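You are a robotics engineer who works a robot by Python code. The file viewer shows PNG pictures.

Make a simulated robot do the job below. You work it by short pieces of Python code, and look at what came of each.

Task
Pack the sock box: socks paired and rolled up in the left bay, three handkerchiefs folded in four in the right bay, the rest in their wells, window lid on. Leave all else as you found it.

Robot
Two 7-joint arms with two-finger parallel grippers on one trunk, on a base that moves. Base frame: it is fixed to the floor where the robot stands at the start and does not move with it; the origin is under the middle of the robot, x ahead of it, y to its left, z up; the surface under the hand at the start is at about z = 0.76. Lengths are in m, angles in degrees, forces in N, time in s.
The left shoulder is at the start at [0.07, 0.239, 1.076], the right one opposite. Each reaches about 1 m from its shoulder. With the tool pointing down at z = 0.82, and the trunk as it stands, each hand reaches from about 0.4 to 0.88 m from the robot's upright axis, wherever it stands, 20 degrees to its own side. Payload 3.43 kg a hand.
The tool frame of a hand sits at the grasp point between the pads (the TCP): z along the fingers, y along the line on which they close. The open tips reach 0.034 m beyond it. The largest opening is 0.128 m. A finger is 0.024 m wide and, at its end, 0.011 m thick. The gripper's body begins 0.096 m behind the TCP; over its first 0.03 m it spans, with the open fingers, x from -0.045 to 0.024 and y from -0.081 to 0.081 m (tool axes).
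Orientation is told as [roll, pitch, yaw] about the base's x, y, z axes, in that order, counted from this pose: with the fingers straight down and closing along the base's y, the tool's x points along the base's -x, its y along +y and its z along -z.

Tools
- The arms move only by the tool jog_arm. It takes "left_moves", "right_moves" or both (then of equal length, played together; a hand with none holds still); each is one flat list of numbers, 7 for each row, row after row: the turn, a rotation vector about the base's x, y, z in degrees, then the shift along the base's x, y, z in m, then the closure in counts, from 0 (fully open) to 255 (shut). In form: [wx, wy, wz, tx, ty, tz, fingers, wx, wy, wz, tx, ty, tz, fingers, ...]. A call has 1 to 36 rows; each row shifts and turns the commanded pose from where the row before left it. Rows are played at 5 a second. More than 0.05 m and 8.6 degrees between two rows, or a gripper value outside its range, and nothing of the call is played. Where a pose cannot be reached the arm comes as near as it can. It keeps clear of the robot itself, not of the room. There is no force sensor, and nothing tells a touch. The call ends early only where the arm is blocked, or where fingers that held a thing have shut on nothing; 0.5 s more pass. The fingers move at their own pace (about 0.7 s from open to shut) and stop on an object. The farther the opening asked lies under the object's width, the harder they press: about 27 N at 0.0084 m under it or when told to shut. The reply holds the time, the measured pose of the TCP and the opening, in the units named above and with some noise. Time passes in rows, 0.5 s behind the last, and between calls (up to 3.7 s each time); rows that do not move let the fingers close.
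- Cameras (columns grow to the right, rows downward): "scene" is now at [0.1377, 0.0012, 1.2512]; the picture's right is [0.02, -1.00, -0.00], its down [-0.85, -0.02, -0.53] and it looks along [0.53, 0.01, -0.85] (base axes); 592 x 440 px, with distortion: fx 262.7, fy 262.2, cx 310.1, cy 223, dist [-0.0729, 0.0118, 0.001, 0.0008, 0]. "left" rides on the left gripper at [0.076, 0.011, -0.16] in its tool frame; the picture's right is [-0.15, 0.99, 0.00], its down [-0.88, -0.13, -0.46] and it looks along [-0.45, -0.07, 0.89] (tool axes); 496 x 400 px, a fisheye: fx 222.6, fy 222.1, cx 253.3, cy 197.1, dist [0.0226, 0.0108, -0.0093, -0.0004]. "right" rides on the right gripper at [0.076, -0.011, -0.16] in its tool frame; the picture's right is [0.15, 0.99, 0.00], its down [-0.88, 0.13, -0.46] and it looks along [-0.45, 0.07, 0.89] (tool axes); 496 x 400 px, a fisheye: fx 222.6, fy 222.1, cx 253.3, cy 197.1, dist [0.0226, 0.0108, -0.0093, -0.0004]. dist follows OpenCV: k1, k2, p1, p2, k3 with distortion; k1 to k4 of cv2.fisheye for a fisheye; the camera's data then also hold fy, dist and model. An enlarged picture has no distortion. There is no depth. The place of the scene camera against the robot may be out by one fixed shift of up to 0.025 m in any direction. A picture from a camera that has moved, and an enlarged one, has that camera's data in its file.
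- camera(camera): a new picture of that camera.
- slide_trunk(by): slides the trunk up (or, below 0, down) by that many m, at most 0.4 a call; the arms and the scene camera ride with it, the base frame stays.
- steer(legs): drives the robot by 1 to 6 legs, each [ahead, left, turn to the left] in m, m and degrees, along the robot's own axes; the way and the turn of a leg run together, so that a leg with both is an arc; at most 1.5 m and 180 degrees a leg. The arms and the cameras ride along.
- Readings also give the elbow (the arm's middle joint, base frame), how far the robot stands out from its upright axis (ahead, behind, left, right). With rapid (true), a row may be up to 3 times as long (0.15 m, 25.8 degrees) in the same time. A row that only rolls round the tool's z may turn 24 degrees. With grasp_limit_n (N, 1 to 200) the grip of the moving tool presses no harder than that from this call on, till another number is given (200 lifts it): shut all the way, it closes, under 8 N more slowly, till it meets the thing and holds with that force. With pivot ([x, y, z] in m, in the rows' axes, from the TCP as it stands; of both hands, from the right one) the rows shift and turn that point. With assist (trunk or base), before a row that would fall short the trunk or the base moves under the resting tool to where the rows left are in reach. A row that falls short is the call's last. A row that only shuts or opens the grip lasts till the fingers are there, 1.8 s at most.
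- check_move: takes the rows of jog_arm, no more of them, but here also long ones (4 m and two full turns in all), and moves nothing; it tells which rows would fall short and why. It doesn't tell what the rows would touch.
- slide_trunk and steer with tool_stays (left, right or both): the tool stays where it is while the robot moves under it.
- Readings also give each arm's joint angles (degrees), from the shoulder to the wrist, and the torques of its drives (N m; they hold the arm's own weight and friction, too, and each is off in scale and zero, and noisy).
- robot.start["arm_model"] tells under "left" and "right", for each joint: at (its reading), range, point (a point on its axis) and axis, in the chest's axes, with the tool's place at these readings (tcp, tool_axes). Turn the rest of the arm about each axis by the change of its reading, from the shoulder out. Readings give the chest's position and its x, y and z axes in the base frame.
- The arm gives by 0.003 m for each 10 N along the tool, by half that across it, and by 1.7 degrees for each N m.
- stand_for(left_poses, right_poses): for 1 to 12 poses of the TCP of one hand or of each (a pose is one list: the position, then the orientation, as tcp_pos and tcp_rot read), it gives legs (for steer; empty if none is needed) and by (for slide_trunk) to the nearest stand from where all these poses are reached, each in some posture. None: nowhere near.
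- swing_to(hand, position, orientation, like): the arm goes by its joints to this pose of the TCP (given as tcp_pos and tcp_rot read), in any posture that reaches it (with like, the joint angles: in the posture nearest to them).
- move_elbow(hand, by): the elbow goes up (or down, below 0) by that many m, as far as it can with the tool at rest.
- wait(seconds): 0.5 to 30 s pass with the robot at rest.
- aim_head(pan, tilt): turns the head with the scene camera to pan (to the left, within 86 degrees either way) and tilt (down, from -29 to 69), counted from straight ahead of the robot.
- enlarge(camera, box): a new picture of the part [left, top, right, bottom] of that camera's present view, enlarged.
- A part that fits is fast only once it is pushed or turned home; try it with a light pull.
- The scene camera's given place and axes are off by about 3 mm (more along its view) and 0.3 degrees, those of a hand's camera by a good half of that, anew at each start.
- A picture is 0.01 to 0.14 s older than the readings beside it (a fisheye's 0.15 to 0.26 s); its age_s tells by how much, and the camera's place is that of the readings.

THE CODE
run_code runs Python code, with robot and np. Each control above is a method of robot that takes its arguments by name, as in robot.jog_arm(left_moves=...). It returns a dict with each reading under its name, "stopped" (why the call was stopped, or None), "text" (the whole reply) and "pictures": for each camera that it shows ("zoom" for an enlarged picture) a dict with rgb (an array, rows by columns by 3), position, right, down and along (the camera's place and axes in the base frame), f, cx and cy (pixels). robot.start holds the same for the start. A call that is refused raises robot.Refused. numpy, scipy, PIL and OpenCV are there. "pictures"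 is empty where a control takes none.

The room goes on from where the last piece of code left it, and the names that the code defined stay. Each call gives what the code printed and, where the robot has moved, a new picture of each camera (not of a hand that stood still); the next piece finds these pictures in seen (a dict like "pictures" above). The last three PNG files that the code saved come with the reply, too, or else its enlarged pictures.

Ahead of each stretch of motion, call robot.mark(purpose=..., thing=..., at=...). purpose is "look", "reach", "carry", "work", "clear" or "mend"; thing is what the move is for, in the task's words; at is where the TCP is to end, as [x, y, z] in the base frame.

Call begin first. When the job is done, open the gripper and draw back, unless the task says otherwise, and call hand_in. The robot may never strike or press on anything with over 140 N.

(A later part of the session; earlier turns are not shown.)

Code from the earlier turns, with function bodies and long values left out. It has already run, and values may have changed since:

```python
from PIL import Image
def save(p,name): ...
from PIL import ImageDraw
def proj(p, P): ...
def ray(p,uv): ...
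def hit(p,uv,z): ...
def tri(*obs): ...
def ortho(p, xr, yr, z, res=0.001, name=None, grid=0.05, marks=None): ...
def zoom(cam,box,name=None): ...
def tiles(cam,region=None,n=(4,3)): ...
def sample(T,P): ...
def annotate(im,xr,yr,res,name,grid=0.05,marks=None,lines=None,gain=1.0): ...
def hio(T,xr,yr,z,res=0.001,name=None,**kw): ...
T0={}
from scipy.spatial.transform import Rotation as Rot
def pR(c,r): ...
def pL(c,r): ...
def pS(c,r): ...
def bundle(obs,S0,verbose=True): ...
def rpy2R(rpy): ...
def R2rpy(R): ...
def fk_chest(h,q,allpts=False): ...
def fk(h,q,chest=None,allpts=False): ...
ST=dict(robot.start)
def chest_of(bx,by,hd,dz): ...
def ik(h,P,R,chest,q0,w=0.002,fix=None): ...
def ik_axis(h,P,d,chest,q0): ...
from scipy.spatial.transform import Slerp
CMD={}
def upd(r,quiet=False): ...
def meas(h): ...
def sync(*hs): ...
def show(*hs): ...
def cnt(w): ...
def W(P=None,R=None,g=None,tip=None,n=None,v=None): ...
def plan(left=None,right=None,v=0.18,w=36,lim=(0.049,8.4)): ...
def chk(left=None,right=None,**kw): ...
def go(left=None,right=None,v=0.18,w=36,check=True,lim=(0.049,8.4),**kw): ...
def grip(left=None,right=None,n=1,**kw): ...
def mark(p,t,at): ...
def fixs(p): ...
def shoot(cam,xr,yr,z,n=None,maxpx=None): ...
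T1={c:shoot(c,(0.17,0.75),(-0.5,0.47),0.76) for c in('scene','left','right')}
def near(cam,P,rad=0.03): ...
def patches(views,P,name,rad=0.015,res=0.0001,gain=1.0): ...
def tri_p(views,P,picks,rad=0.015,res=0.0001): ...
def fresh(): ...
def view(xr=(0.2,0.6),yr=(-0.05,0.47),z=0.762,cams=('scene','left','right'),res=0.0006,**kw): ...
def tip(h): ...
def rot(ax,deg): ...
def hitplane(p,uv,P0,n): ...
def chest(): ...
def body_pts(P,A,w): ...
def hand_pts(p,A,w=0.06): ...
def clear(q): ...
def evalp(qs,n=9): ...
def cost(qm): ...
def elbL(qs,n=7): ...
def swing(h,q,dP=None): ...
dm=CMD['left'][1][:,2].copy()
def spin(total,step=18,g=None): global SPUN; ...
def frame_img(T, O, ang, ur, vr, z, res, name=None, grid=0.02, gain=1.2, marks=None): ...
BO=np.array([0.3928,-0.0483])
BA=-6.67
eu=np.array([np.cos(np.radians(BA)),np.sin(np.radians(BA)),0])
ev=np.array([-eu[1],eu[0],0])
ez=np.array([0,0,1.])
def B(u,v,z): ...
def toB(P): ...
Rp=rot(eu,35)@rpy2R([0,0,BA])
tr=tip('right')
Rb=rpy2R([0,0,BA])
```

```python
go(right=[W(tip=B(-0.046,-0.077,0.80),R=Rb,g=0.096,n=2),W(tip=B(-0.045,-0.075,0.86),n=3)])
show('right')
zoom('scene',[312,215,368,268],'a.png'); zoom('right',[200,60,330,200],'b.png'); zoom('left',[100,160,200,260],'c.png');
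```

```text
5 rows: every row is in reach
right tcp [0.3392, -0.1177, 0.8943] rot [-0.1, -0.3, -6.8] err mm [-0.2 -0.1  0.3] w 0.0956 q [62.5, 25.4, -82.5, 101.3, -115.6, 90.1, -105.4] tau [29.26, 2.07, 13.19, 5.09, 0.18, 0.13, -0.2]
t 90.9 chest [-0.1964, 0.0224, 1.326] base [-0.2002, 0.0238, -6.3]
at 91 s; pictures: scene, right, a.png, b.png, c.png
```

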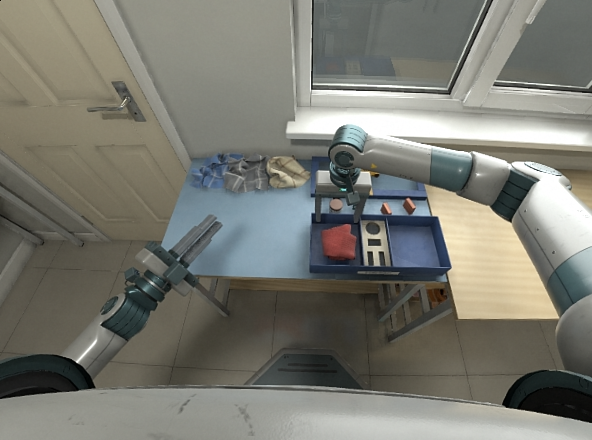

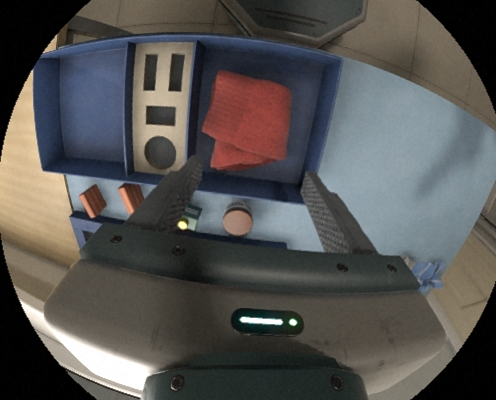

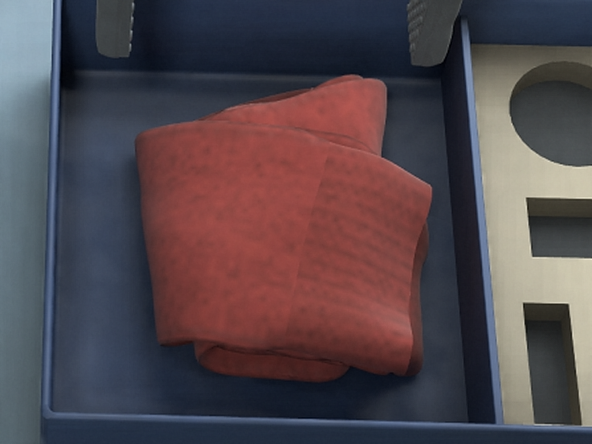

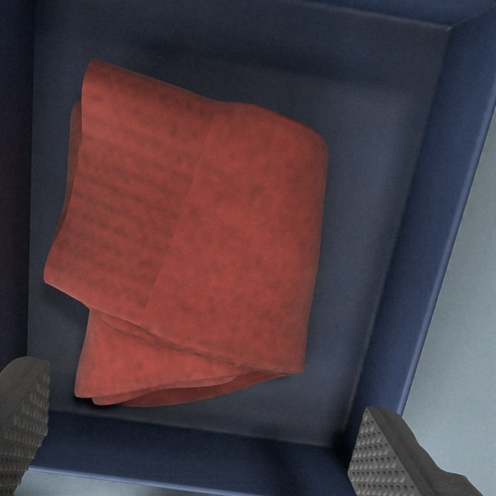

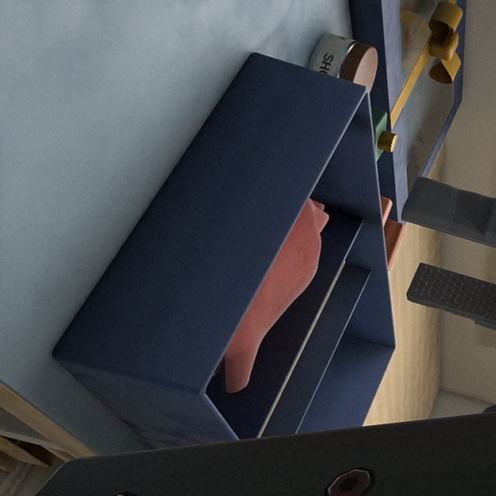

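```python
zs=fixs(zoom('scene',[312,215,368,268])); zr=zoom('right',[200,60,330,200])
for nm,a,b in[('cuff far',(432,187),(44,280)),('cuff near',(410,372),(90,60)),('left far',(136,133),(304,373)),('left near',(160,342),(328,143)),('seam far',(327,155),(143,320)),('pleat',(385,85),(76,396))]:
    Q,e=tri((zs,a),(zr,b)); print(nm,toB(Q),e)
frame_img([zr],BO,BA,(-0.18,0.0),(-0.17,0.01),0.795,0.0003,'a.png',grid=0.01);
```

```text
cuff far [-0.068 -0.14   0.792] [0.0001, 0.0001]
cuff near [-0.142 -0.128  0.791] [0.0001, 0.0001]
left far [-0.044 -0.032  0.784] [0.0004, 0.0004]
left near [-0.129 -0.041  0.783] [0.0006, 0.0006]
seam far [-0.06  -0.101  0.8  ] [0.0003, 0.0003]
pleat [-0.021 -0.126  0.786] [0.0001, 0.0001]
at 91 s; pictures: a.png
```

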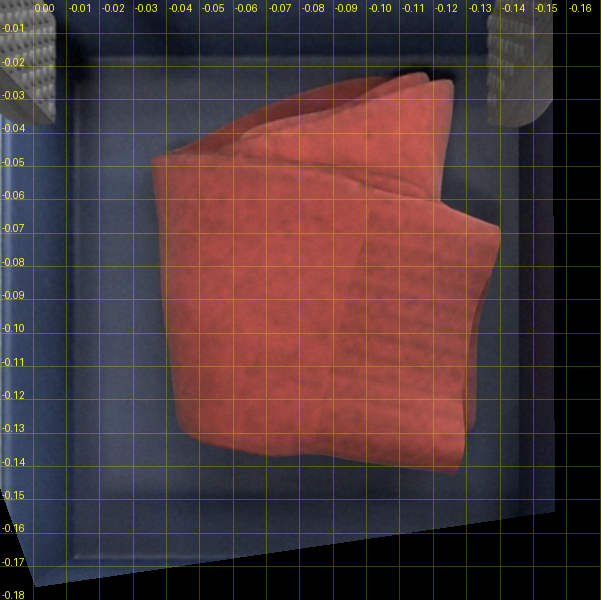

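```python
mark('work','rolled socks (tuck the cuffs)',B(-0.10,-0.08,0.802))
go(right=[W(tip=B(-0.098,-0.074,0.82),g=0.09,n=3),W(tip=B(-0.099,-0.074,0.767),n=4),W(tip=B(-0.099,-0.080,0.766),g=0.05,n=4)])
show('right')
zoom('scene',[312,215,368,268],'a.png'); zoom('right',[180,80,340,240],'b.png');
```

```text
11 rows: every row is in reach
right tcp [0.2861, -0.1166, 0.8059] rot [-0.9, -0.5, -6.7] err mm [ 0.9 -0.3  5.9] w 0.0508 q [54.9, 26.1, -88.1, 102.3, -124.5, 84.4, -102.1] tau [18.14, 2.11, 6.76, 4.56, 0.25, -1.8, -0.25]
t 94.1 chest [-0.198, 0.0224, 1.3261] base [-0.2002, 0.0238, -6.3]
at 94 s; pictures: scene, right, a.png, b.png
```

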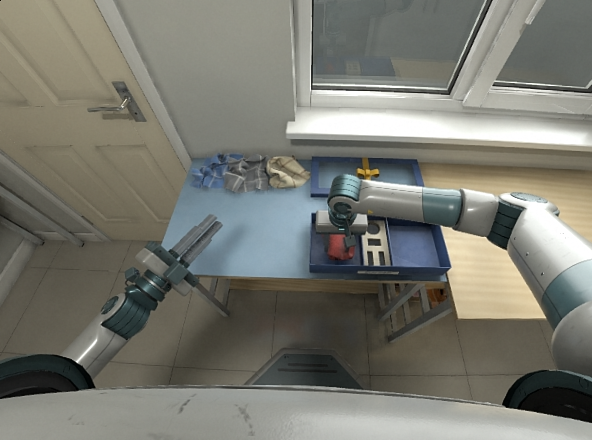

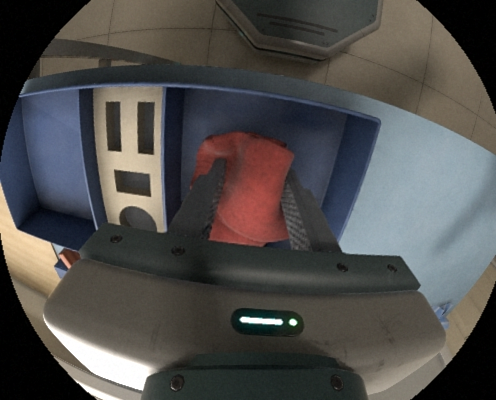

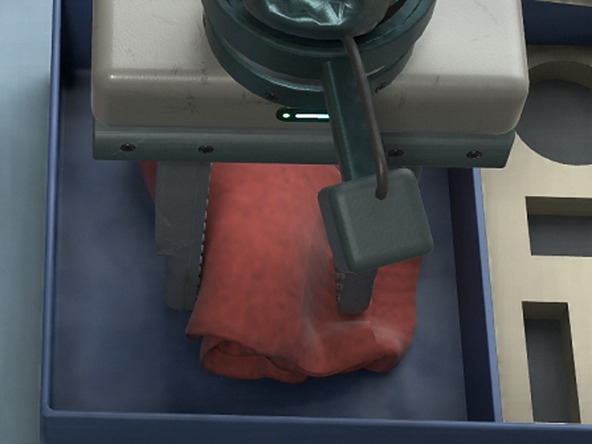

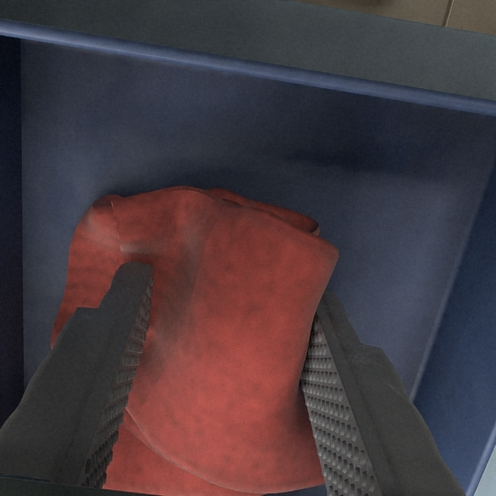

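```python
mark('mend','rolled socks (tuck the cuffs)',B(-0.10,-0.06,0.84))
go(right=[W(tip=B(-0.099,-0.080,0.7735),n=2)])
grip(right=0.025,grasp_limit_n=5); show('right')
go(right=[W(tip=B(-0.099,-0.07,0.80),n=3),W(tip=B(-0.099,-0.055,0.812),R=rot(eu,25)@Rb,n=3)])
show('right')
zoom('scene',[312,215,368,268],'a.png'); zoom('right',[180,80,340,240],'b.png');
```

```text
2 rows: every row is in reach
right tcp [0.2853, -0.1161, 0.8089] rot [-0.4, -0.3, -6.8] err mm [0.1 0.2 1.4] w 0.0308 q [55.0, 26.4, -87.9, 102.9, -124.1, 84.3, -101.9] tau [24.63, 2.18, 11.14, 5.76, 0.18, -0.35, -0.19]
t 97.2 chest [-0.1969, 0.0223, 1.3261] base [-0.2002, 0.0238, -6.3]
7 rows: every row is in reach
right tcp [0.2871, -0.1065, 0.8435] rot [25.0, -0.4, -6.7] err mm [ 0.7 -0.8  0.7] w 0.0254 q [48.9, 37.3, -77.6, 108.3, -115.2, 63.7, -114.0] tau [23.24, 5.21, 12.51, 6.5, 0.31, -0.83, -0.22]
t 99.3 chest [-0.1968, 0.0219, 1.3263] base [-0.2002, 0.0238, -6.3]
at 100 s; pictures: scene, right, a.png, b.png
```

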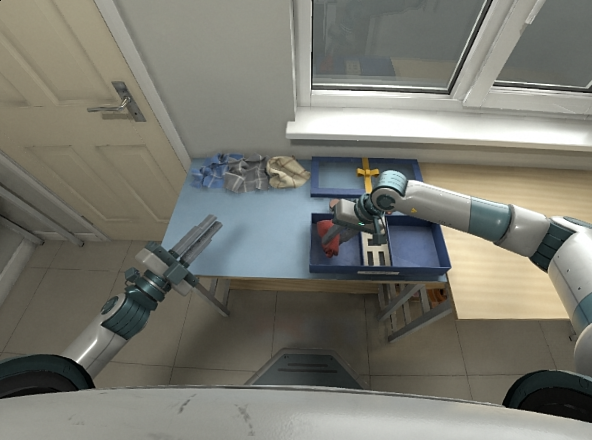

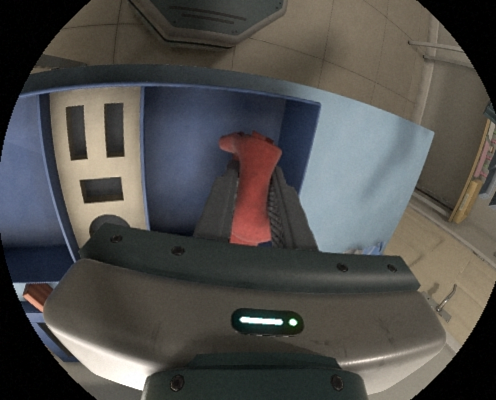

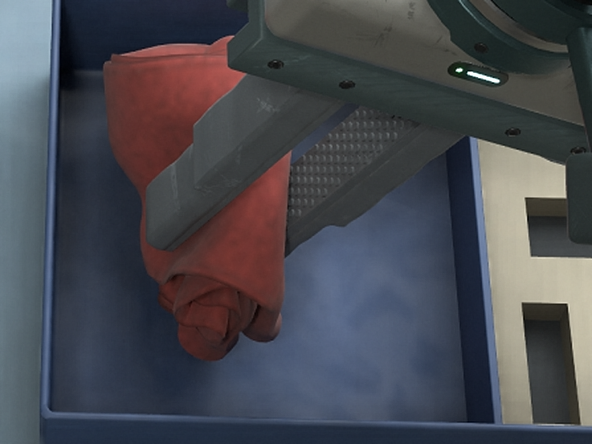

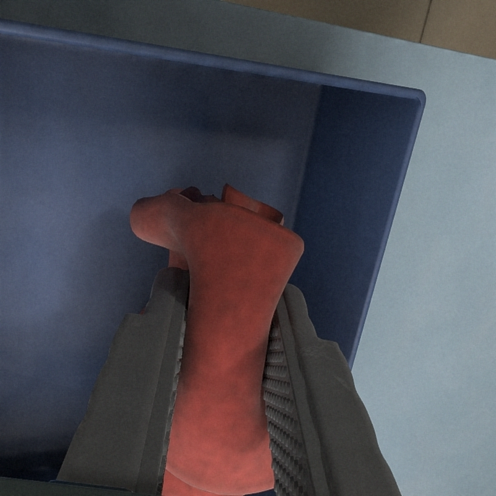

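```python
go(right=[W(tip=B(-0.101,-0.056,0.796),n=2),W(tip=B(-0.101,-0.075,0.781),n=3),W(tip=B(-0.101,-0.083,0.777),n=2)])
mark('clear','rolled socks',B(-0.10,-0.08,0.90))
go(right=[W(tip=B(-0.101,-0.088,0.777),R=rot(eu,15)@Rb,g=0.052,n=3),W(tip=B(-0.101,-0.088,0.779),R=rot(eu,4)@Rb,g=0.08,n=3),W(tip=B(-0.10,-0.088,0.86),R=Rb,n=4)],grasp_limit_n=200)
show('right')
zoom('scene',[312,215,368,268],'a.png'); zoom('right',[180,80,340,240],'b.png');
```

```text
7 rows: every row is in reach
10 rows: every row is in reach
right tcp [0.2836, -0.1247, 0.8947] rot [0.2, -0.3, -6.7] err mm [ 0.3 -0.6  0.7] w 0.0798 q [60.0, 29.2, -83.0, 111.9, -117.5, 91.7, -99.2] tau [26.81, 2.62, 12.51, 5.7, 0.17, 0.1, -0.16]
t 104.5 chest [-0.1966, 0.0224, 1.3263] base [-0.2002, 0.0238, -6.3]
at 105 s; pictures: scene, right, a.png, b.png
```

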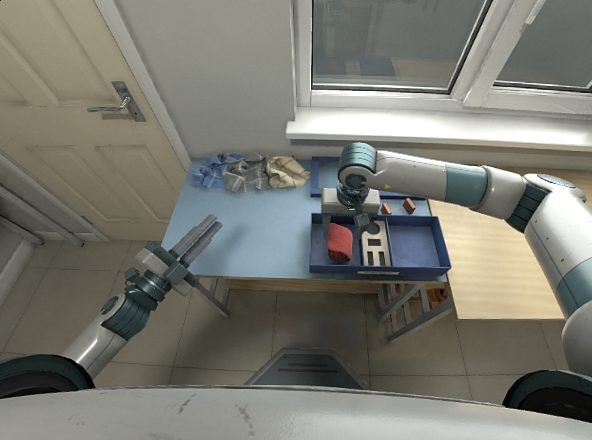

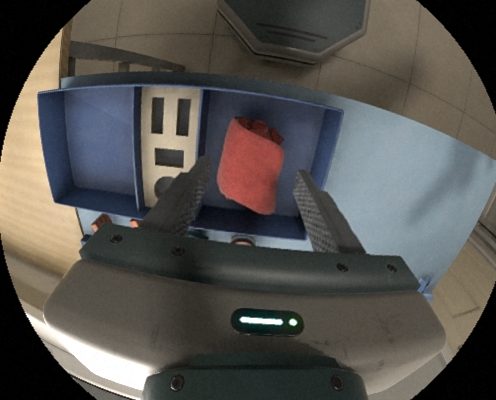

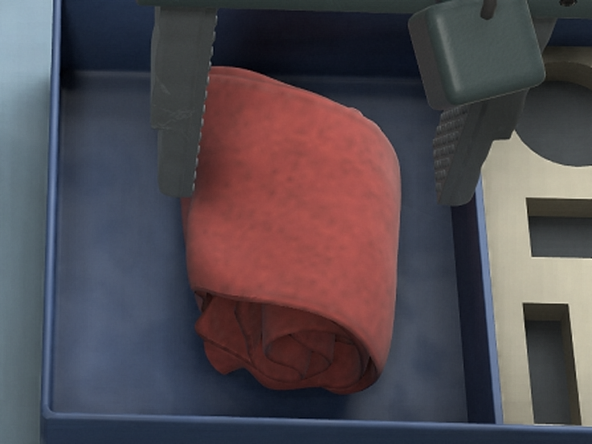

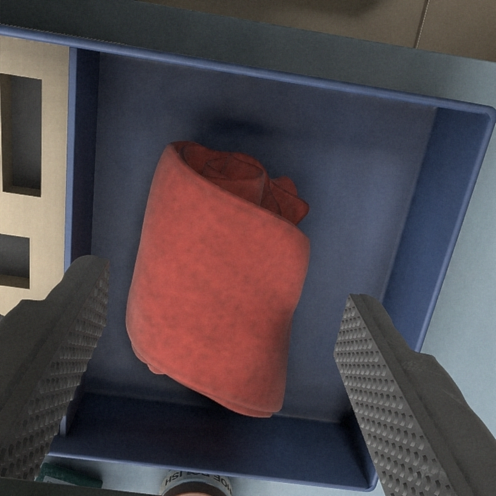

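```python
zs=fixs(zoom('scene',[312,215,368,268])); zr=zoom('right',[180,80,340,240])
Q,e=tri((zs,(290,303)),(zr,(243,200))); print('roll top rim',toB(Q),e)
mark('reach','grey handkerchief',[0.56,0.1,0.80])
r=upd(robot.steer(legs=[[0.14,0.04,0]])); sync(); show()
T2={'scene':shoot('scene',(0.52,0.78),(-0.1,0.42),0.77,maxpx=60)}
hio(T2['scene'],(0.52,0.78),(-0.1,0.42),0.77,0.0004,'a.png',gain=1.3);
```

```text
roll top rim [-0.13  -0.085  0.817] [0.001, 0.001]
left tcp [0.4083, 0.2341, 0.9738] rot [88.3, -26.7, -125.6] err mm [0. 0. 0.] w 0.0126 q [-29.7, 39.5, -9.0, 128.6, 151.0, -0.6, 173.5] tau [1.96, 8.33, 3.6, 7.93, 0.25, -0.28, -0.11]
right tcp [0.4282, -0.1002, 0.8949] rot [0.2, -0.2, -6.6] err mm [0. 0. 0.] w 0.0798 q [60.0, 29.2, -83.0, 111.9, -117.5, 91.8, -99.2] tau [26.41, 3.06, 12.38, 5.1, 0.11, -0.17, -0.23]
t 107.3 chest [-0.0521, 0.0462, 1.3263] base [-0.0557, 0.0444, -6.5]
at 107 s; pictures: scene, right, left, a.png
```

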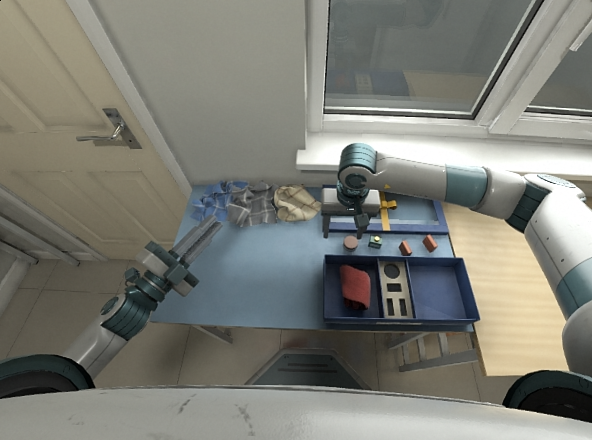

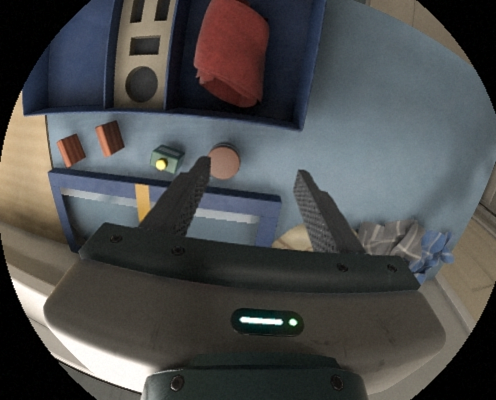

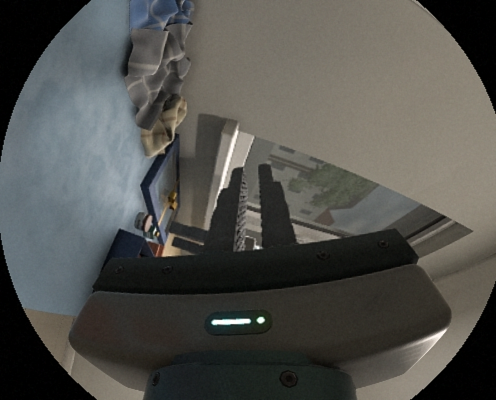

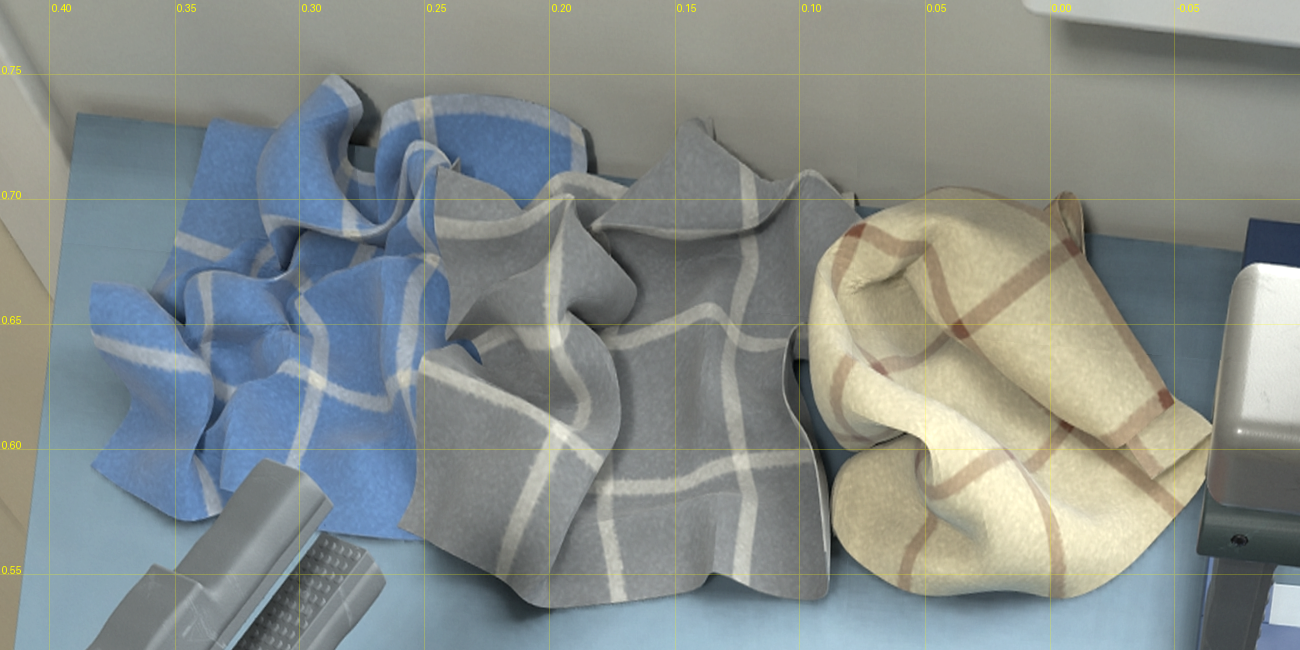

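```python
za=fixs(zoom('scene',[220,178,290,232],'a.png'))
zb=zoom('left',[110,10,210,140],'b.png')
zc=zoom('right',[345,205,445,275],'c.png')
Image.fromarray(np.ascontiguousarray(np.rot90(np.clip(zb['rgb']*1.4,0,255).astype(np.uint8),1))).resize((992,992)).save('b.png')
```

```text
at 107 s; pictures: a.png, c.png, b.png
```

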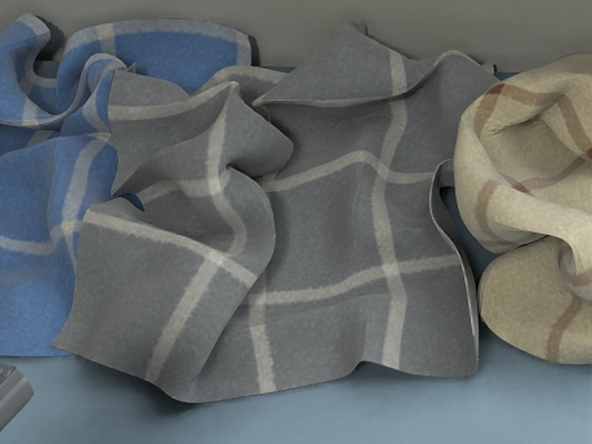

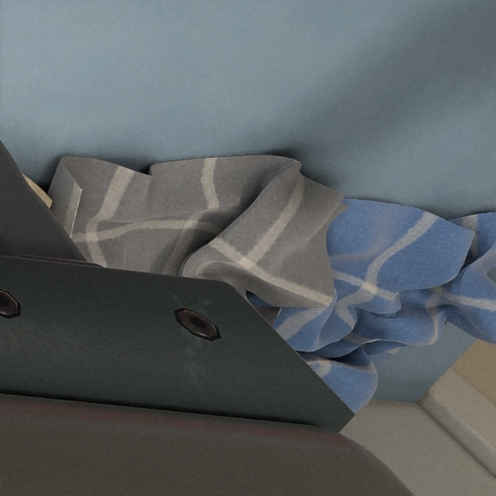

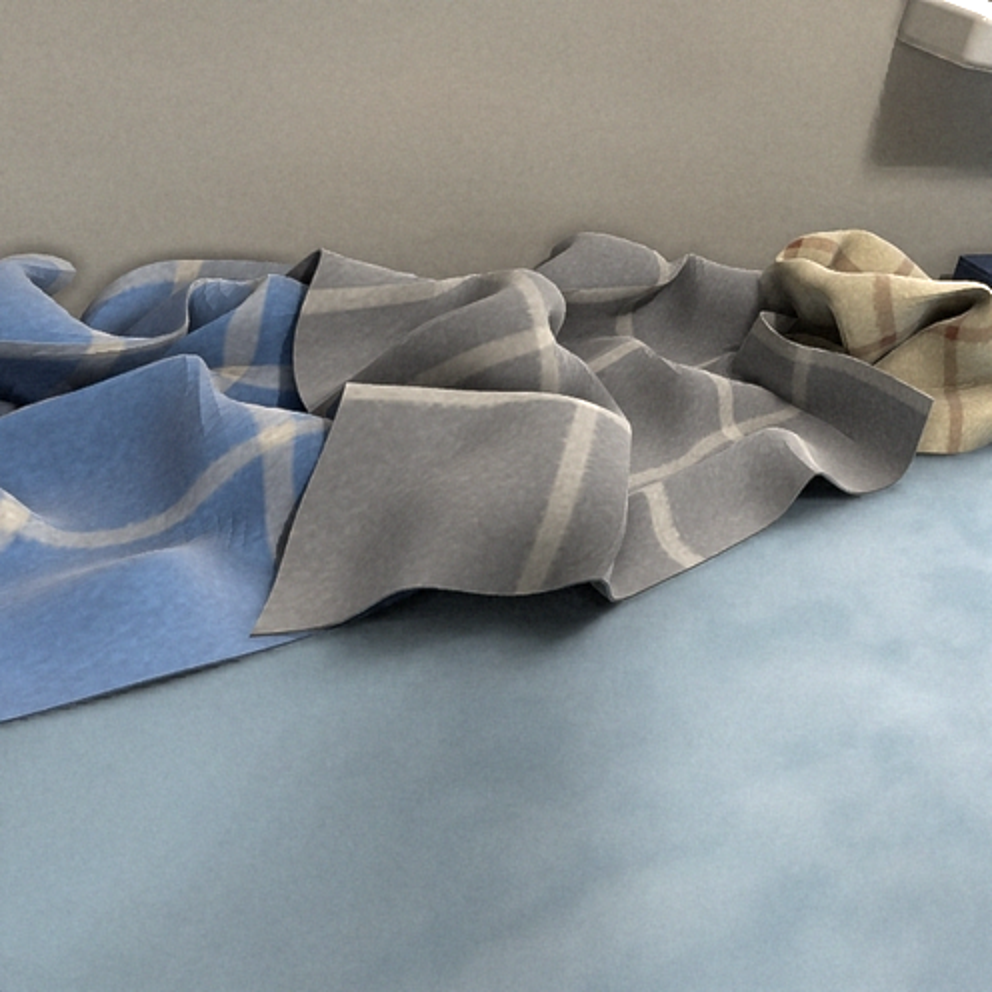

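```python
def unrot(c,r): # pixel in the turned, doubled picture -> pixel of zb
    c=c/2; r=r/2; return (495-r,c)
for nm,a,b in[('left corner',(53,344),(252,634)),('left edge stripe',(86,212),(347,385)),('front stripe L',(150,378),(535,592)),('right corner',(476,368),(935,400)),('flap stripe',(466,256),(803,352)),('front stripe R',(390,368),(818,474)),('flap base',(470,377),(875,493))]:
    Q,e=tri((za,a),(zb,unrot(*b))); print(nm,np.round(Q,4),e)
qa=np.array(ST['left_joint angles'])
Pl=np.array([0.56,0.24,0.88]); Rl=rpy2R([0,0,63])
for seed in([70,40,-100,90,80,-60,20],[70,40,-100,90,-100,60,-160],[40,30,-50,90,60,-70,30],[20,30,-20,100,20,-80,60]):
    q,e,a=ik('left',Pl,Rl,chest(),seed); print(np.round(q),round(e,4),round(a,1))
    for t in np.linspace(0,1,6):
        p,A,pts=fk('left',qa+t*(q-qa),None,True); Hh=hand_pts(p,A,0.02); print('   ',round(t,1),p,'z',A[:,2],'minz',round(Hh[:,2].min(),3),'maxx',round(Hh[:,0].max(),3),'elbow',pts[3])
```

```text
left corner [0.572 0.261 0.766] [0.0001, 0.0001]
left edge stripe [0.613 0.242 0.8  ] [0.0001, 0.0001]
front stripe L [0.547 0.218 0.773] [0.0009, 0.0009]
right corner [0.536 0.089 0.792] [0.0066, 0.0066]
flap stripe [0.599 0.095 0.783] [0.0084, 0.0084]
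front stripe R [0.55  0.125 0.771] [0.0037, 0.0037]
flap base [0.55  0.094 0.756] [0.0023, 0.0023]
[ 70.  43. -93.  97.  73. -75. 125.] 0.0 0.0
    0.0 [0.405 0.235 0.976] z [ 0.805 -0.593 -0.024] minz 0.892 maxx 0.437 elbow [-0.066  0.559  1.02 ]
    0.2 [0.409 0.113 1.   ] z [ 0.493 -0.863  0.108] minz 0.902 maxx 0.427 elbow [0.043 0.545 0.99 ]
    0.4 [0.385 0.032 0.984] z [ 0.088 -0.996 -0.019] minz 0.893 maxx 0.448 elbow [0.153 0.531 0.998]
    0.6 [0.382 0.022 0.924] z [-0.207 -0.898 -0.389] minz 0.887 maxx 0.497 elbow [0.252 0.52  1.042]
    0.8 [0.442 0.096 0.866] z [-0.228 -0.541 -0.81 ] minz 0.836 maxx 0.56 elbow [0.331 0.513 1.116]
    1.0 [0.56 0.24 0.88] z [-0. -0. -1.] minz 0.846 maxx 0.653 elbow [0.381 0.511 1.21 ]
[  70.   43.  -93.   97. -107.   75.  -55.] 0.0 0.0
    0.0 [0.405 0.235 0.976] z [ 0.805 -0.593 -0.024] minz 0.892 maxx 0.437 elbow [-0.066  0.559  1.02 ]
    0.2 [0.492 0.195 1.004] z [ 0.847 -0.517  0.126] minz 0.918 maxx 0.529 elbow [0.043 0.545 0.99 ]
    0.4 [0.498 0.118 1.113] z [ 0.567 -0.632  0.528] minz 0.961 maxx 0.522 elbow [0.153 0.531 0.998]
    0.6 [0.396 0.025 1.12 ] z [-0.147 -0.884  0.444] minz 0.971 maxx 0.504 elbow [0.252 0.52  1.042]
    0.8 [0.371 0.049 0.959] z [-0.531 -0.74  -0.413] minz 0.917 maxx 0.523 elbow [0.331 0.513 1.116]
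    1.0 [0.56 0.24 0.88] z [-0. -0. -1.] minz 0.846 maxx 0.653 elbow [0.381 0.511 1.21 ]
[  36.   31.  -38.   97.   46. -107.  107.] 0.0 0.0
    0.0 [0.405 0.235 0.976] z [ 0.805 -0.593 -0.024] minz 0.892 maxx 0.437 elbow [-0.066  0.559  1.02 ]
    0.2 [0.409 0.153 1.001] z [ 0.527 -0.842  0.111] minz 0.897 maxx 0.431 elbow [0.003 0.539 0.987]
    0.4 [0.401 0.094 0.969] z [ 0.184 -0.981 -0.068] minz 0.888 maxx 0.461 elbow [0.079 0.517 0.972]
    0.6 [0.419 0.088 0.903] z [-0.045 -0.886 -0.462] minz 0.884 maxx 0.512 elbow [0.158 0.495 0.975]
    0.8 [0.479 0.144 0.856] z [-0.081 -0.528 -0.846] minz 0.827 maxx 0.58 elbow [0.235 0.472 0.997]
    1.0 [0.56 0.24 0.88] z [ 0. -0. -1.] minz 0.846 maxx 0.653 elbow [0.307 0.45  1.038]
[  31.   23.  -24.   97.   34. -115.   97.] 0.0 0.0
    0.0 [0.405 0.235 0.976] z [ 0.805 -0.593 -0.024] minz 0.892 maxx 0.437 elbow [-0.066  0.559  1.02 ]
    0.2 [0.411 0.16  1.003] z [ 0.54  -0.833  0.117] minz 0.896 maxx 0.434 elbow [-0.006  0.531  0.983]
    0.4 [0.41  0.105 0.965] z [ 0.228 -0.97  -0.085] minz 0.89 maxx 0.468 elbow [0.063 0.5   0.96 ]
    0.6 [0.438 0.101 0.895] z [ 0.038 -0.869 -0.493] minz 0.876 maxx 0.518 elbow [0.138 0.468 0.954]
    0.8 [0.498 0.155 0.852] z [-0.002 -0.507 -0.862] minz 0.82 maxx 0.588 elbow [0.214 0.435 0.967]
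    1.0 [0.56 0.24 0.88] z [ 0. -0. -1.] minz 0.846 maxx 0.653 elbow [0.288 0.402 0.998]
at 107 s; pictures: none, as the robot has not moved
```

```python
q,e,a=ik('left',Pl,Rl,chest(),[70,40,-100,90,80,-60,20]); qL=q
P0=CMD['left'][0]
wps=[]
for t in(0.25,0.5,0.75,1.0):
    p,A=fk('left',qa+t*(q-qa)); wps.append(W(P=P0+(Pl-P0)*t+np.array([0,0,0.03*np.sin(np.pi*t)]),R=A if t<1 else Rl,g=0.03))
chk(left=wps)
chk(left=[W(P=Pl,R=Rl,g=0.03)])
for yaw in(-117,-60,0):
    print(yaw); chk(left=[W(P=Pl,R=[0,0,yaw],g=0.03)])
```

```text
29 rows: every row is in reach
24 rows: left hand would fall short: row 12, 13, 14, 15, 16, 17, 18, 19, 20, 21, 22, 23, 24 (row 12: the arm would meet the robot's body; short by 0.009 m and 7.0 degrees; another posture of the arm reaches the last pose; with assist the robot looks for a place from which the rows are in reach)
-117
13 rows: left hand would fall short: row 3, 4, 5, 6, 7, 8, 9, 10, 11, 12, 13 (row 3: joint 5, 7 at its end (1 is at the shoulder); short by 0.008 m and 4.0 degrees; another posture of the arm reaches the last pose; with assist the robot looks for a place from which the rows are in reach)
-60
14 rows: left hand would fall short: row 3, 4, 5, 6, 7, 8, 9, 10, 11, 12, 13, 14 (row 3: joint 5, 7 at its end (1 is at the shoulder); short by 0.009 m and 5.0 degrees; another posture of the arm reaches the last pose; with assist the robot looks for a place from which the rows are in reach)
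0
18 rows: left hand would fall short: row 4, 5, 6, 7, 8, 9, 10, 11, 12, 13, 14, 15, 16, 17, 18 (row 4: joint 5, 7 at its end (1 is at the shoulder); short by 0.008 m and 5.0 degrees; another posture of the arm reaches the last pose; with assist the robot looks for a place from which the rows are in reach)
at 107 s; pictures: scene
```

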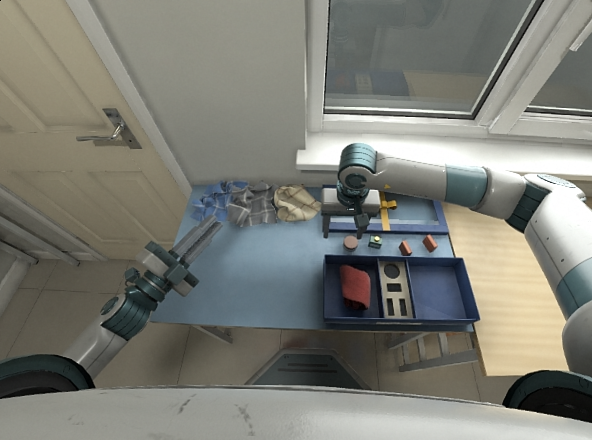

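```python
def Rhold(h,tilt=20,lean=0,yaw=0):
    # closing along the table's depth, camera inward, top leaning outward by tilt, leaning away from the robot by lean
    s=1 if h=='left' else -1
    return rot(ez,yaw)@rot(ev,lean)@rot(eu,-s*tilt)@rpy2R([0,0,BA+s*90])
for u,z in((-0.12,0.765),(0.05,0.85),(-0.10,1.04)):
    for h,v,seed in(('left',0.345,qL),('right',0.135,ST['right_joint angles'])):
        R=Rhold(h); q,e,a=ik(h,B(u,v,z)-0.034*R[:,2],R,chest(),seed); print(h,u,z,B(u,v,z),np.round(q),round(e,4),round(a,1),np.round(fk(h,q,None,True)[2][3],2))
R=rpy2R([0,-40,6]); q,e,a=ik('right',np.array([0.55,0.089,0.775])-0.034*R[:,2],R,chest(),ST['right_joint angles']); print(np.round(q),e,a)
```

```text
left -0.12 0.765 [0.314 0.308 0.765] [ 47.  71. -97. 122.  61. -43. 145.] 0.0 0.0 [0.21 0.66 1.21]
right -0.12 0.765 [0.289 0.1   0.765] [  18.   12.  -63.  115. -150.   92.  -18.] 0.0 0.0 [ 0.12 -0.28  0.93]
left 0.05 0.85 [0.483 0.289 0.85 ] [ 62.  62. -88. 107.  86. -58. 130.] 0.0 0.0 [0.28 0.62 1.22]
right 0.05 0.85 [0.458 0.08  0.85 ] [  41.   11.  -60.  100. -130.   90.  -21.] 0.0 0.0 [ 0.27 -0.29  1.02]
left -0.1 1.04 [0.334 0.306 1.04 ] [ 78.  83. -84. 141.  96. -71. 146.] 0.0 0.0 [0.17 0.69 1.31]
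right -0.1 1.04 [0.309 0.097 1.04 ] [  50.    5.  -58.  133. -115.  115.   16.] 0.0 0.0 [ 0.33 -0.24  1.07]
[  60.    5. -109.   91. -164.   72.  -82.] 1.8680209295656555e-05 0.01746219048353511
at 107 s; pictures: none, as the robot has not moved
```

```python
cL=np.array([0.572,0.261,0]); aL=np.array([-0.503,-0.865,0]); nL=np.array([0.865,-0.503,0])
gL=cL+0.026*aL+0.021*nL
Rl=rpy2R([0,0,60]); Pl=gL+[-0.004,0,0.815+0.034]
Rr=rpy2R([0,-38,-2]); gR=np.array([0.552,0.089,0.775])
wl=[];wr=[]; P0=CMD['left'][0]
for t in(0.25,0.5,0.75,1.0):
    p,A=fk('left',qa+t*(qL-qa)); wl.append(W(P=P0+(Pl-P0)*t+np.array([0,0.02,0.04])*np.sin(np.pi*t),R=A if t<1 else Rl,g=0.027))
t0_=tip('right'); t1_=gR-0.05*Rr[:,2]; sl=Slerp([0,1],Rot.from_matrix([CMD['right'][1],Rr]))
for t in(0.03,0.2,0.6,1.0): wr.append(W(tip=t0_+(t1_-t0_)*t+np.array([0,0,0.02*np.sin(np.pi*t)]),R=sl(t).as_matrix(),g=0.08-0.052*t))
mark('reach','grey handkerchief corners',gL+[0,0,0.792])
go(left=wl,right=wr,w=40); show()
zoom('left',[180,100,320,240],'a.png'); zoom('right',[185,100,325,240],'b.png'); zoom('scene',[205,160,315,245],'c.png');
```

```text
27 rows: every row is in reach
left tcp [0.5743, 0.2282, 0.8491] rot [-0.2, 0.1, 59.9] err mm [1.2 0.3 0.1] w 0.0266 q [45.7, 36.1, -57.5, 92.3, 55.6, -93.1, 111.2] tau [23.13, 4.14, 7.49, 5.31, 0.27, 0.26, -0.11]
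right tcp [0.5006, 0.0901, 0.8409] rot [0.1, -37.9, -1.9] err mm [ 0.3 -0.7 -0.3] w 0.0278 q [60.4, 3.4, -105.1, 98.4, -160.1, 86.3, -77.7] tau [26.25, -0.5, 11.84, 5.96, -0.4, 0.11, -0.17]
t 114.0 chest [-0.0492, 0.0468, 1.326] base [-0.0557, 0.0444, -6.5]
at 114 s; pictures: scene, right, left, a.png, b.png, c.png
```

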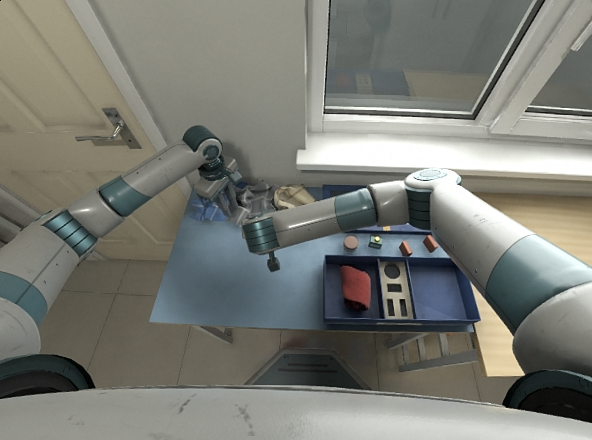

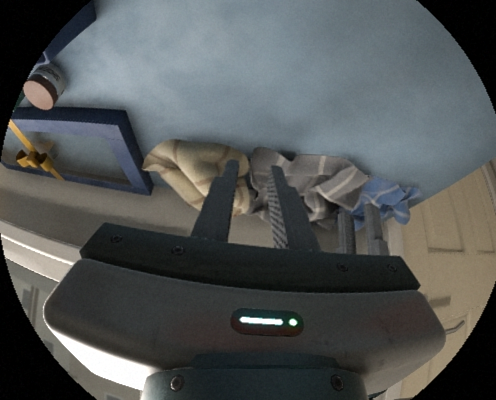

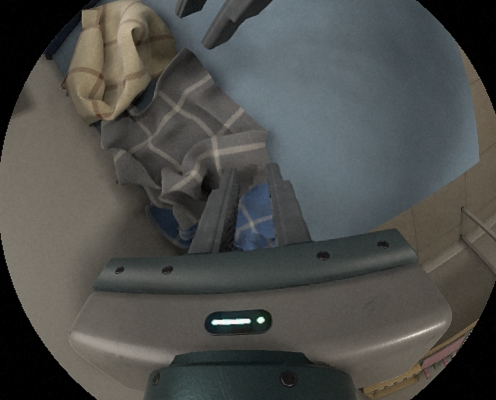

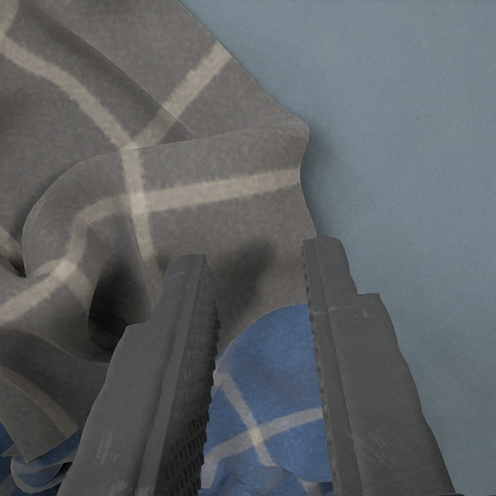

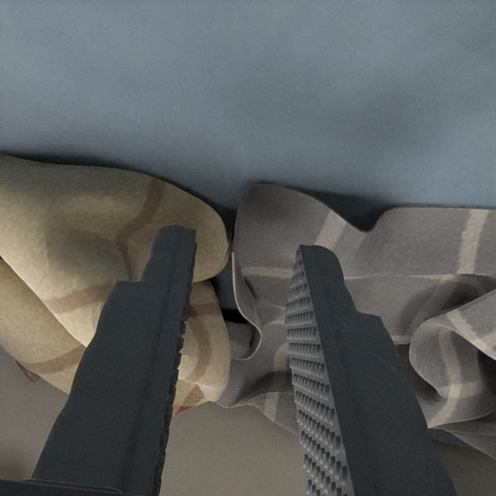

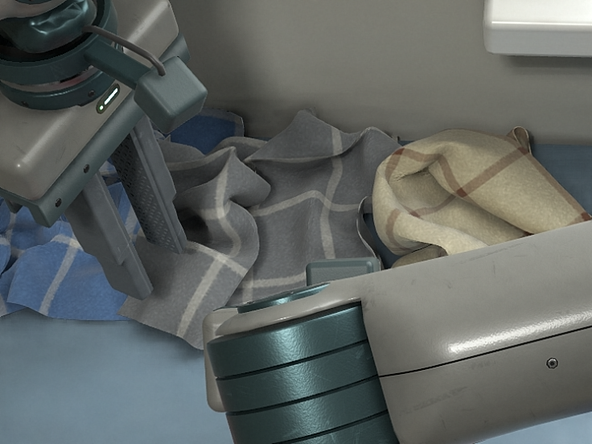

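```python
zr=zoom('right',[185,100,325,240]); zl=zoom('left',[130,20,230,110],'a.png')
Q,e=tri((zr,(233,252)),(zb,unrot(935,400))); print(np.round(Q,4),e)
def overlay(p,pts,name,gain=1.3,lines=None):
    I=Image.fromarray(np.clip(p['rgb']*float(gain),0,255).astype(np.uint8)); D=ImageDraw.Draw(I)
    for P in pts:
        u,v=proj(p,P)[0]; D.ellipse([u-3,v-3,u+3,v+3],outline=(0,255,0))
    for L in lines or []: D.line([tuple(x) for x in proj(p,L)],fill=(255,0,255))
    I.save(name)
def tipbox(tp,R,w,ln=0.03):
    out=[]
    for s in(-1,1):
        c=[np.array([x,s*y,0]) for x,y in((-.012,w/2),(.012,w/2),(.012,w/2+.011),(-.012,w/2+.011),(-.012,w/2))]
        out.append([tp+R@k for k in c]); out.append([tp+R@(k-[0,0,ln]) for k in (c[1],)]+[tp+R@c[1]]+[tp+R@c[0],tp+R@(c[0]-[0,0,ln])])
    return out
overlay(zl,[Q],'a.png',lines=tipbox(gR,Rr,0.024)); overlay(zr,[Q],'b.png',lines=tipbox(gR,Rr,0.024))
overlay(zoom('left',[180,100,320,240]),[],'c.png',lines=tipbox(gL+[0,0,0.759],Rl,0.027))
```

```text
[0.544 0.087 0.792] [0.0013, 0.0013]
at 114 s; pictures: a.png, b.png, c.png
```

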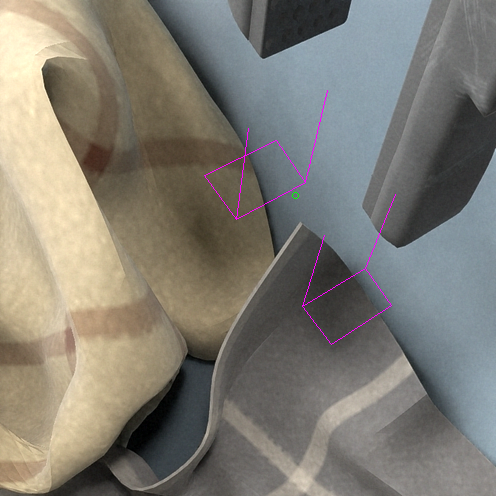

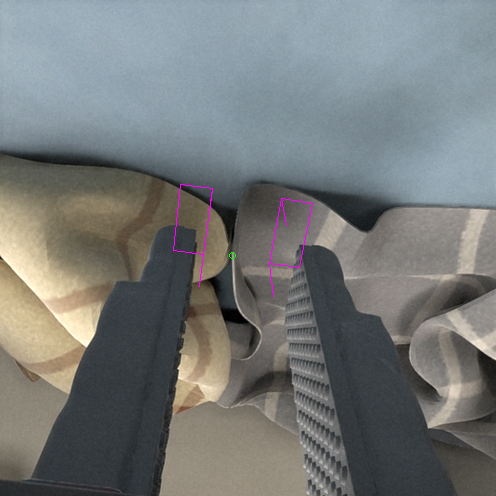

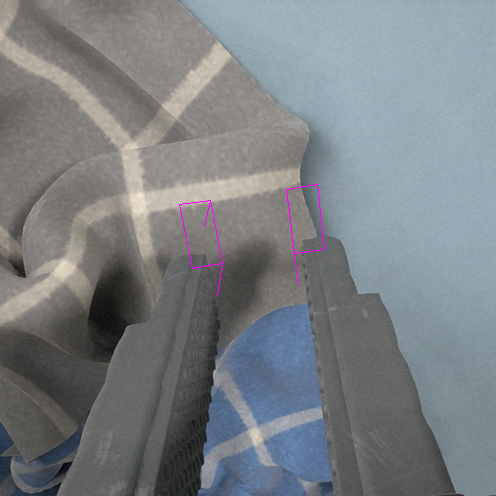

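```python
Q,e=tri((zl,(302,224)),(zb,unrot(935,400))); print(np.round(Q,4),e, proj(zr,Q), proj(za,Q))
Q2,e=tri((zl,(302,224)),(zr,(233,235))); print(np.round(Q2,4),e)
Qb,e=tri((zl,(243,150)),(zr,(157,180))); print('beige stripe at edge',np.round(Qb,4),e)
for z in(0.765,0.775): print(hit(zl,(274,255),z),hit(zr,(229,245),z))
```

```text
[0.545 0.09  0.794] [0.0025, 0.0025] [[242.801 263.513]] [[466.099 331.253]]
[0.549 0.087 0.781] [0.0007, 0.0007]
beige stripe at edge [0.551 0.058 0.759] [0.0007, 0.0007]
[0.562 0.082 0.765] [0.58  0.085 0.765]
[0.56  0.085 0.775] [0.564 0.085 0.775]
at 114 s; pictures: none, as the robot has not moved
```

```python
gR=np.array([0.557,0.0945,0.7765])
go(left=[W(tip=gL+[0,0,0.775],n=3),W(tip=gL+[0,0,0.757],n=3)],right=[W(tip=gR-0.018*Rr[:,2],g=0.022,n=3),W(tip=gR,n=3)]); show()
zoom('left',[180,100,320,240],'a.png'); zoom('right',[195,110,315,230],'b.png'); zoom('left',[110,0,230,110],'c.png');
```

```text
6 rows: every row is in reach
left tcp [0.5775, 0.2278, 0.7956] rot [-0.3, 0.1, 59.9] err mm [ 0.4 -0.1  4.6] w 0.0266 q [43.1, 33.9, -58.7, 85.5, 52.6, -87.2, 108.0] tau [19.14, 3.46, 3.85, 2.38, -0.39, 0.59, -0.06]
right tcp [0.5359, 0.0948, 0.8031] rot [0.0, -37.9, -1.9] err mm [-0.2 -0.4 -0.2] w 0.0238 q [62.4, 0.2, -110.6, 87.2, -157.7, 76.2, -75.7] tau [27.64, -1.39, 12.25, 4.56, -0.29, 0.08, -0.23]
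t 116.4 chest [-0.0511, 0.0464, 1.3266] base [-0.0558, 0.0444, -6.5]
at 116 s; pictures: scene, right, left, a.png, b.png, c.png
```

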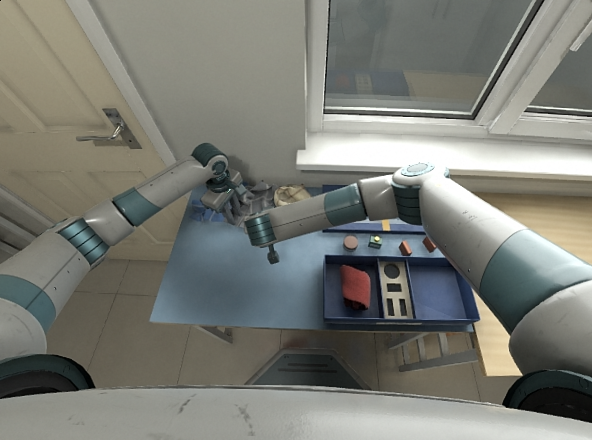

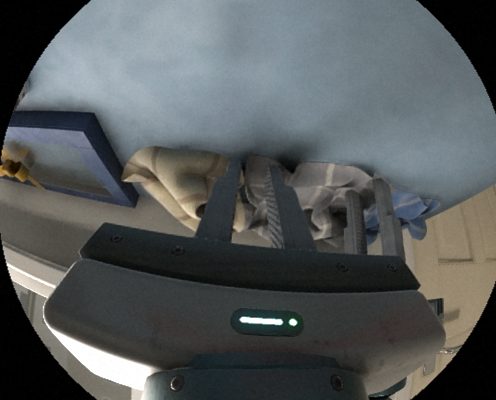

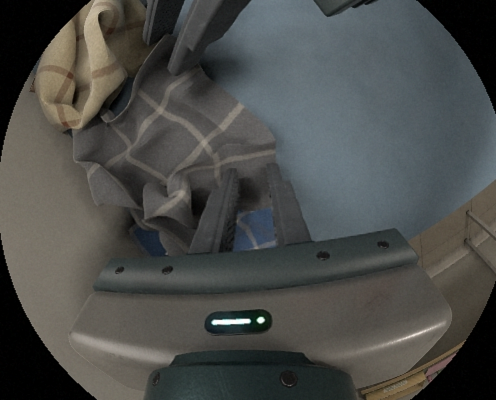

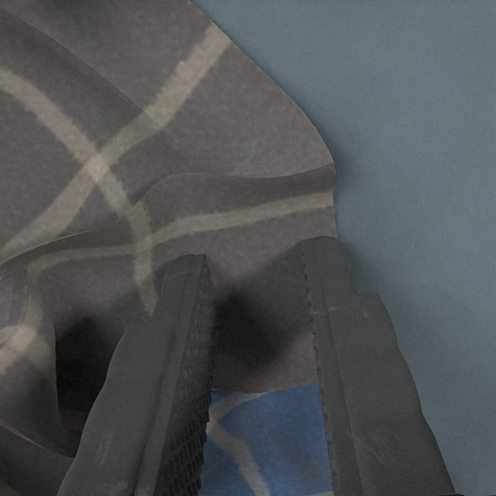

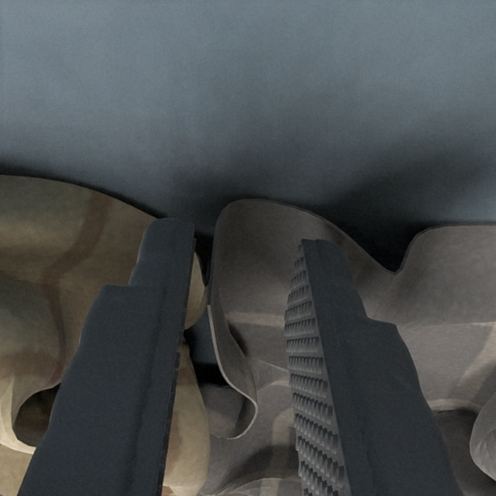

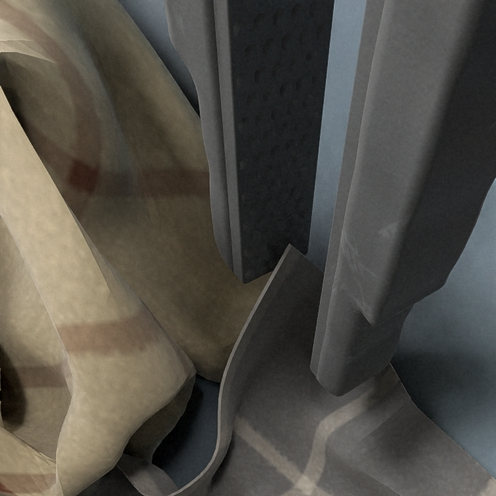

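```python
mark('work','grey handkerchief corners',gL+[0,0,0.793])
go(left=[W(tip=gL+[0,0,0.759],g=0.0,n=1),W(n=3)],right=[W(g=0.0,n=1),W(n=3)],check=False,grasp_limit_n=200); show()
zoom('left',[180,100,320,240],'a.png')
mark('carry','grey handkerchief',B(0.05,0.35,1.05))
go(left=[W(tip=gL+[-0.015,0.012,0.80],n=3)],right=[W(tip=gR+[-0.015,0.0,0.035],n=3)]); show()
zoom('right',[195,110,395,250],'b.png'); zoom('left',[110,0,330,240],'c.png');
```

```text
left tcp [0.5783, 0.2279, 0.7957] rot [-0.2, 0.2, 59.8] err mm [ 1.2 -0.   2.7] w 0.0 q [43.1, 33.9, -58.6, 85.4, 52.7, -87.4, 107.8] tau [19.35, 4.24, 5.15, 3.35, 0.12, 0.35, -0.15]
right tcp [0.5365, 0.0953, 0.8033] rot [0.0, -37.9, -1.8] err mm [0.4 0.1 0. ] w 0.0016 q [62.5, 0.2, -110.6, 87.3, -157.6, 76.3, -75.7] tau [27.34, -0.72, 11.72, 4.72, -0.36, 0.18, -0.2]
t 117.3 chest [-0.0501, 0.0465, 1.3265] base [-0.0557, 0.0444, -6.5]
3 rows: every row is in reach
left tcp [0.5627, 0.2402, 0.8341] rot [-0.1, 0.3, 59.9] err mm [0.6 0.3 0.1] w 0.0 q [43.3, 37.5, -56.8, 93.3, 54.8, -91.8, 110.6] tau [23.31, 5.13, 7.46, 5.29, 0.3, 0.02, -0.08]
right tcp [0.522, 0.0946, 0.8379] rot [-0.1, -37.8, -1.8] err mm [ 0.9 -0.6 -0.4] w 0.0016 q [64.9, 1.2, -109.5, 94.2, -155.9, 81.4, -74.6] tau [27.57, -0.46, 12.41, 5.19, -0.36, 0.39, -0.16]
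t 118.5 chest [-0.049, 0.0469, 1.3265] base [-0.0557, 0.0444, -6.5]
at 118 s; pictures: scene, right, left, a.png, b.png, c.png
```

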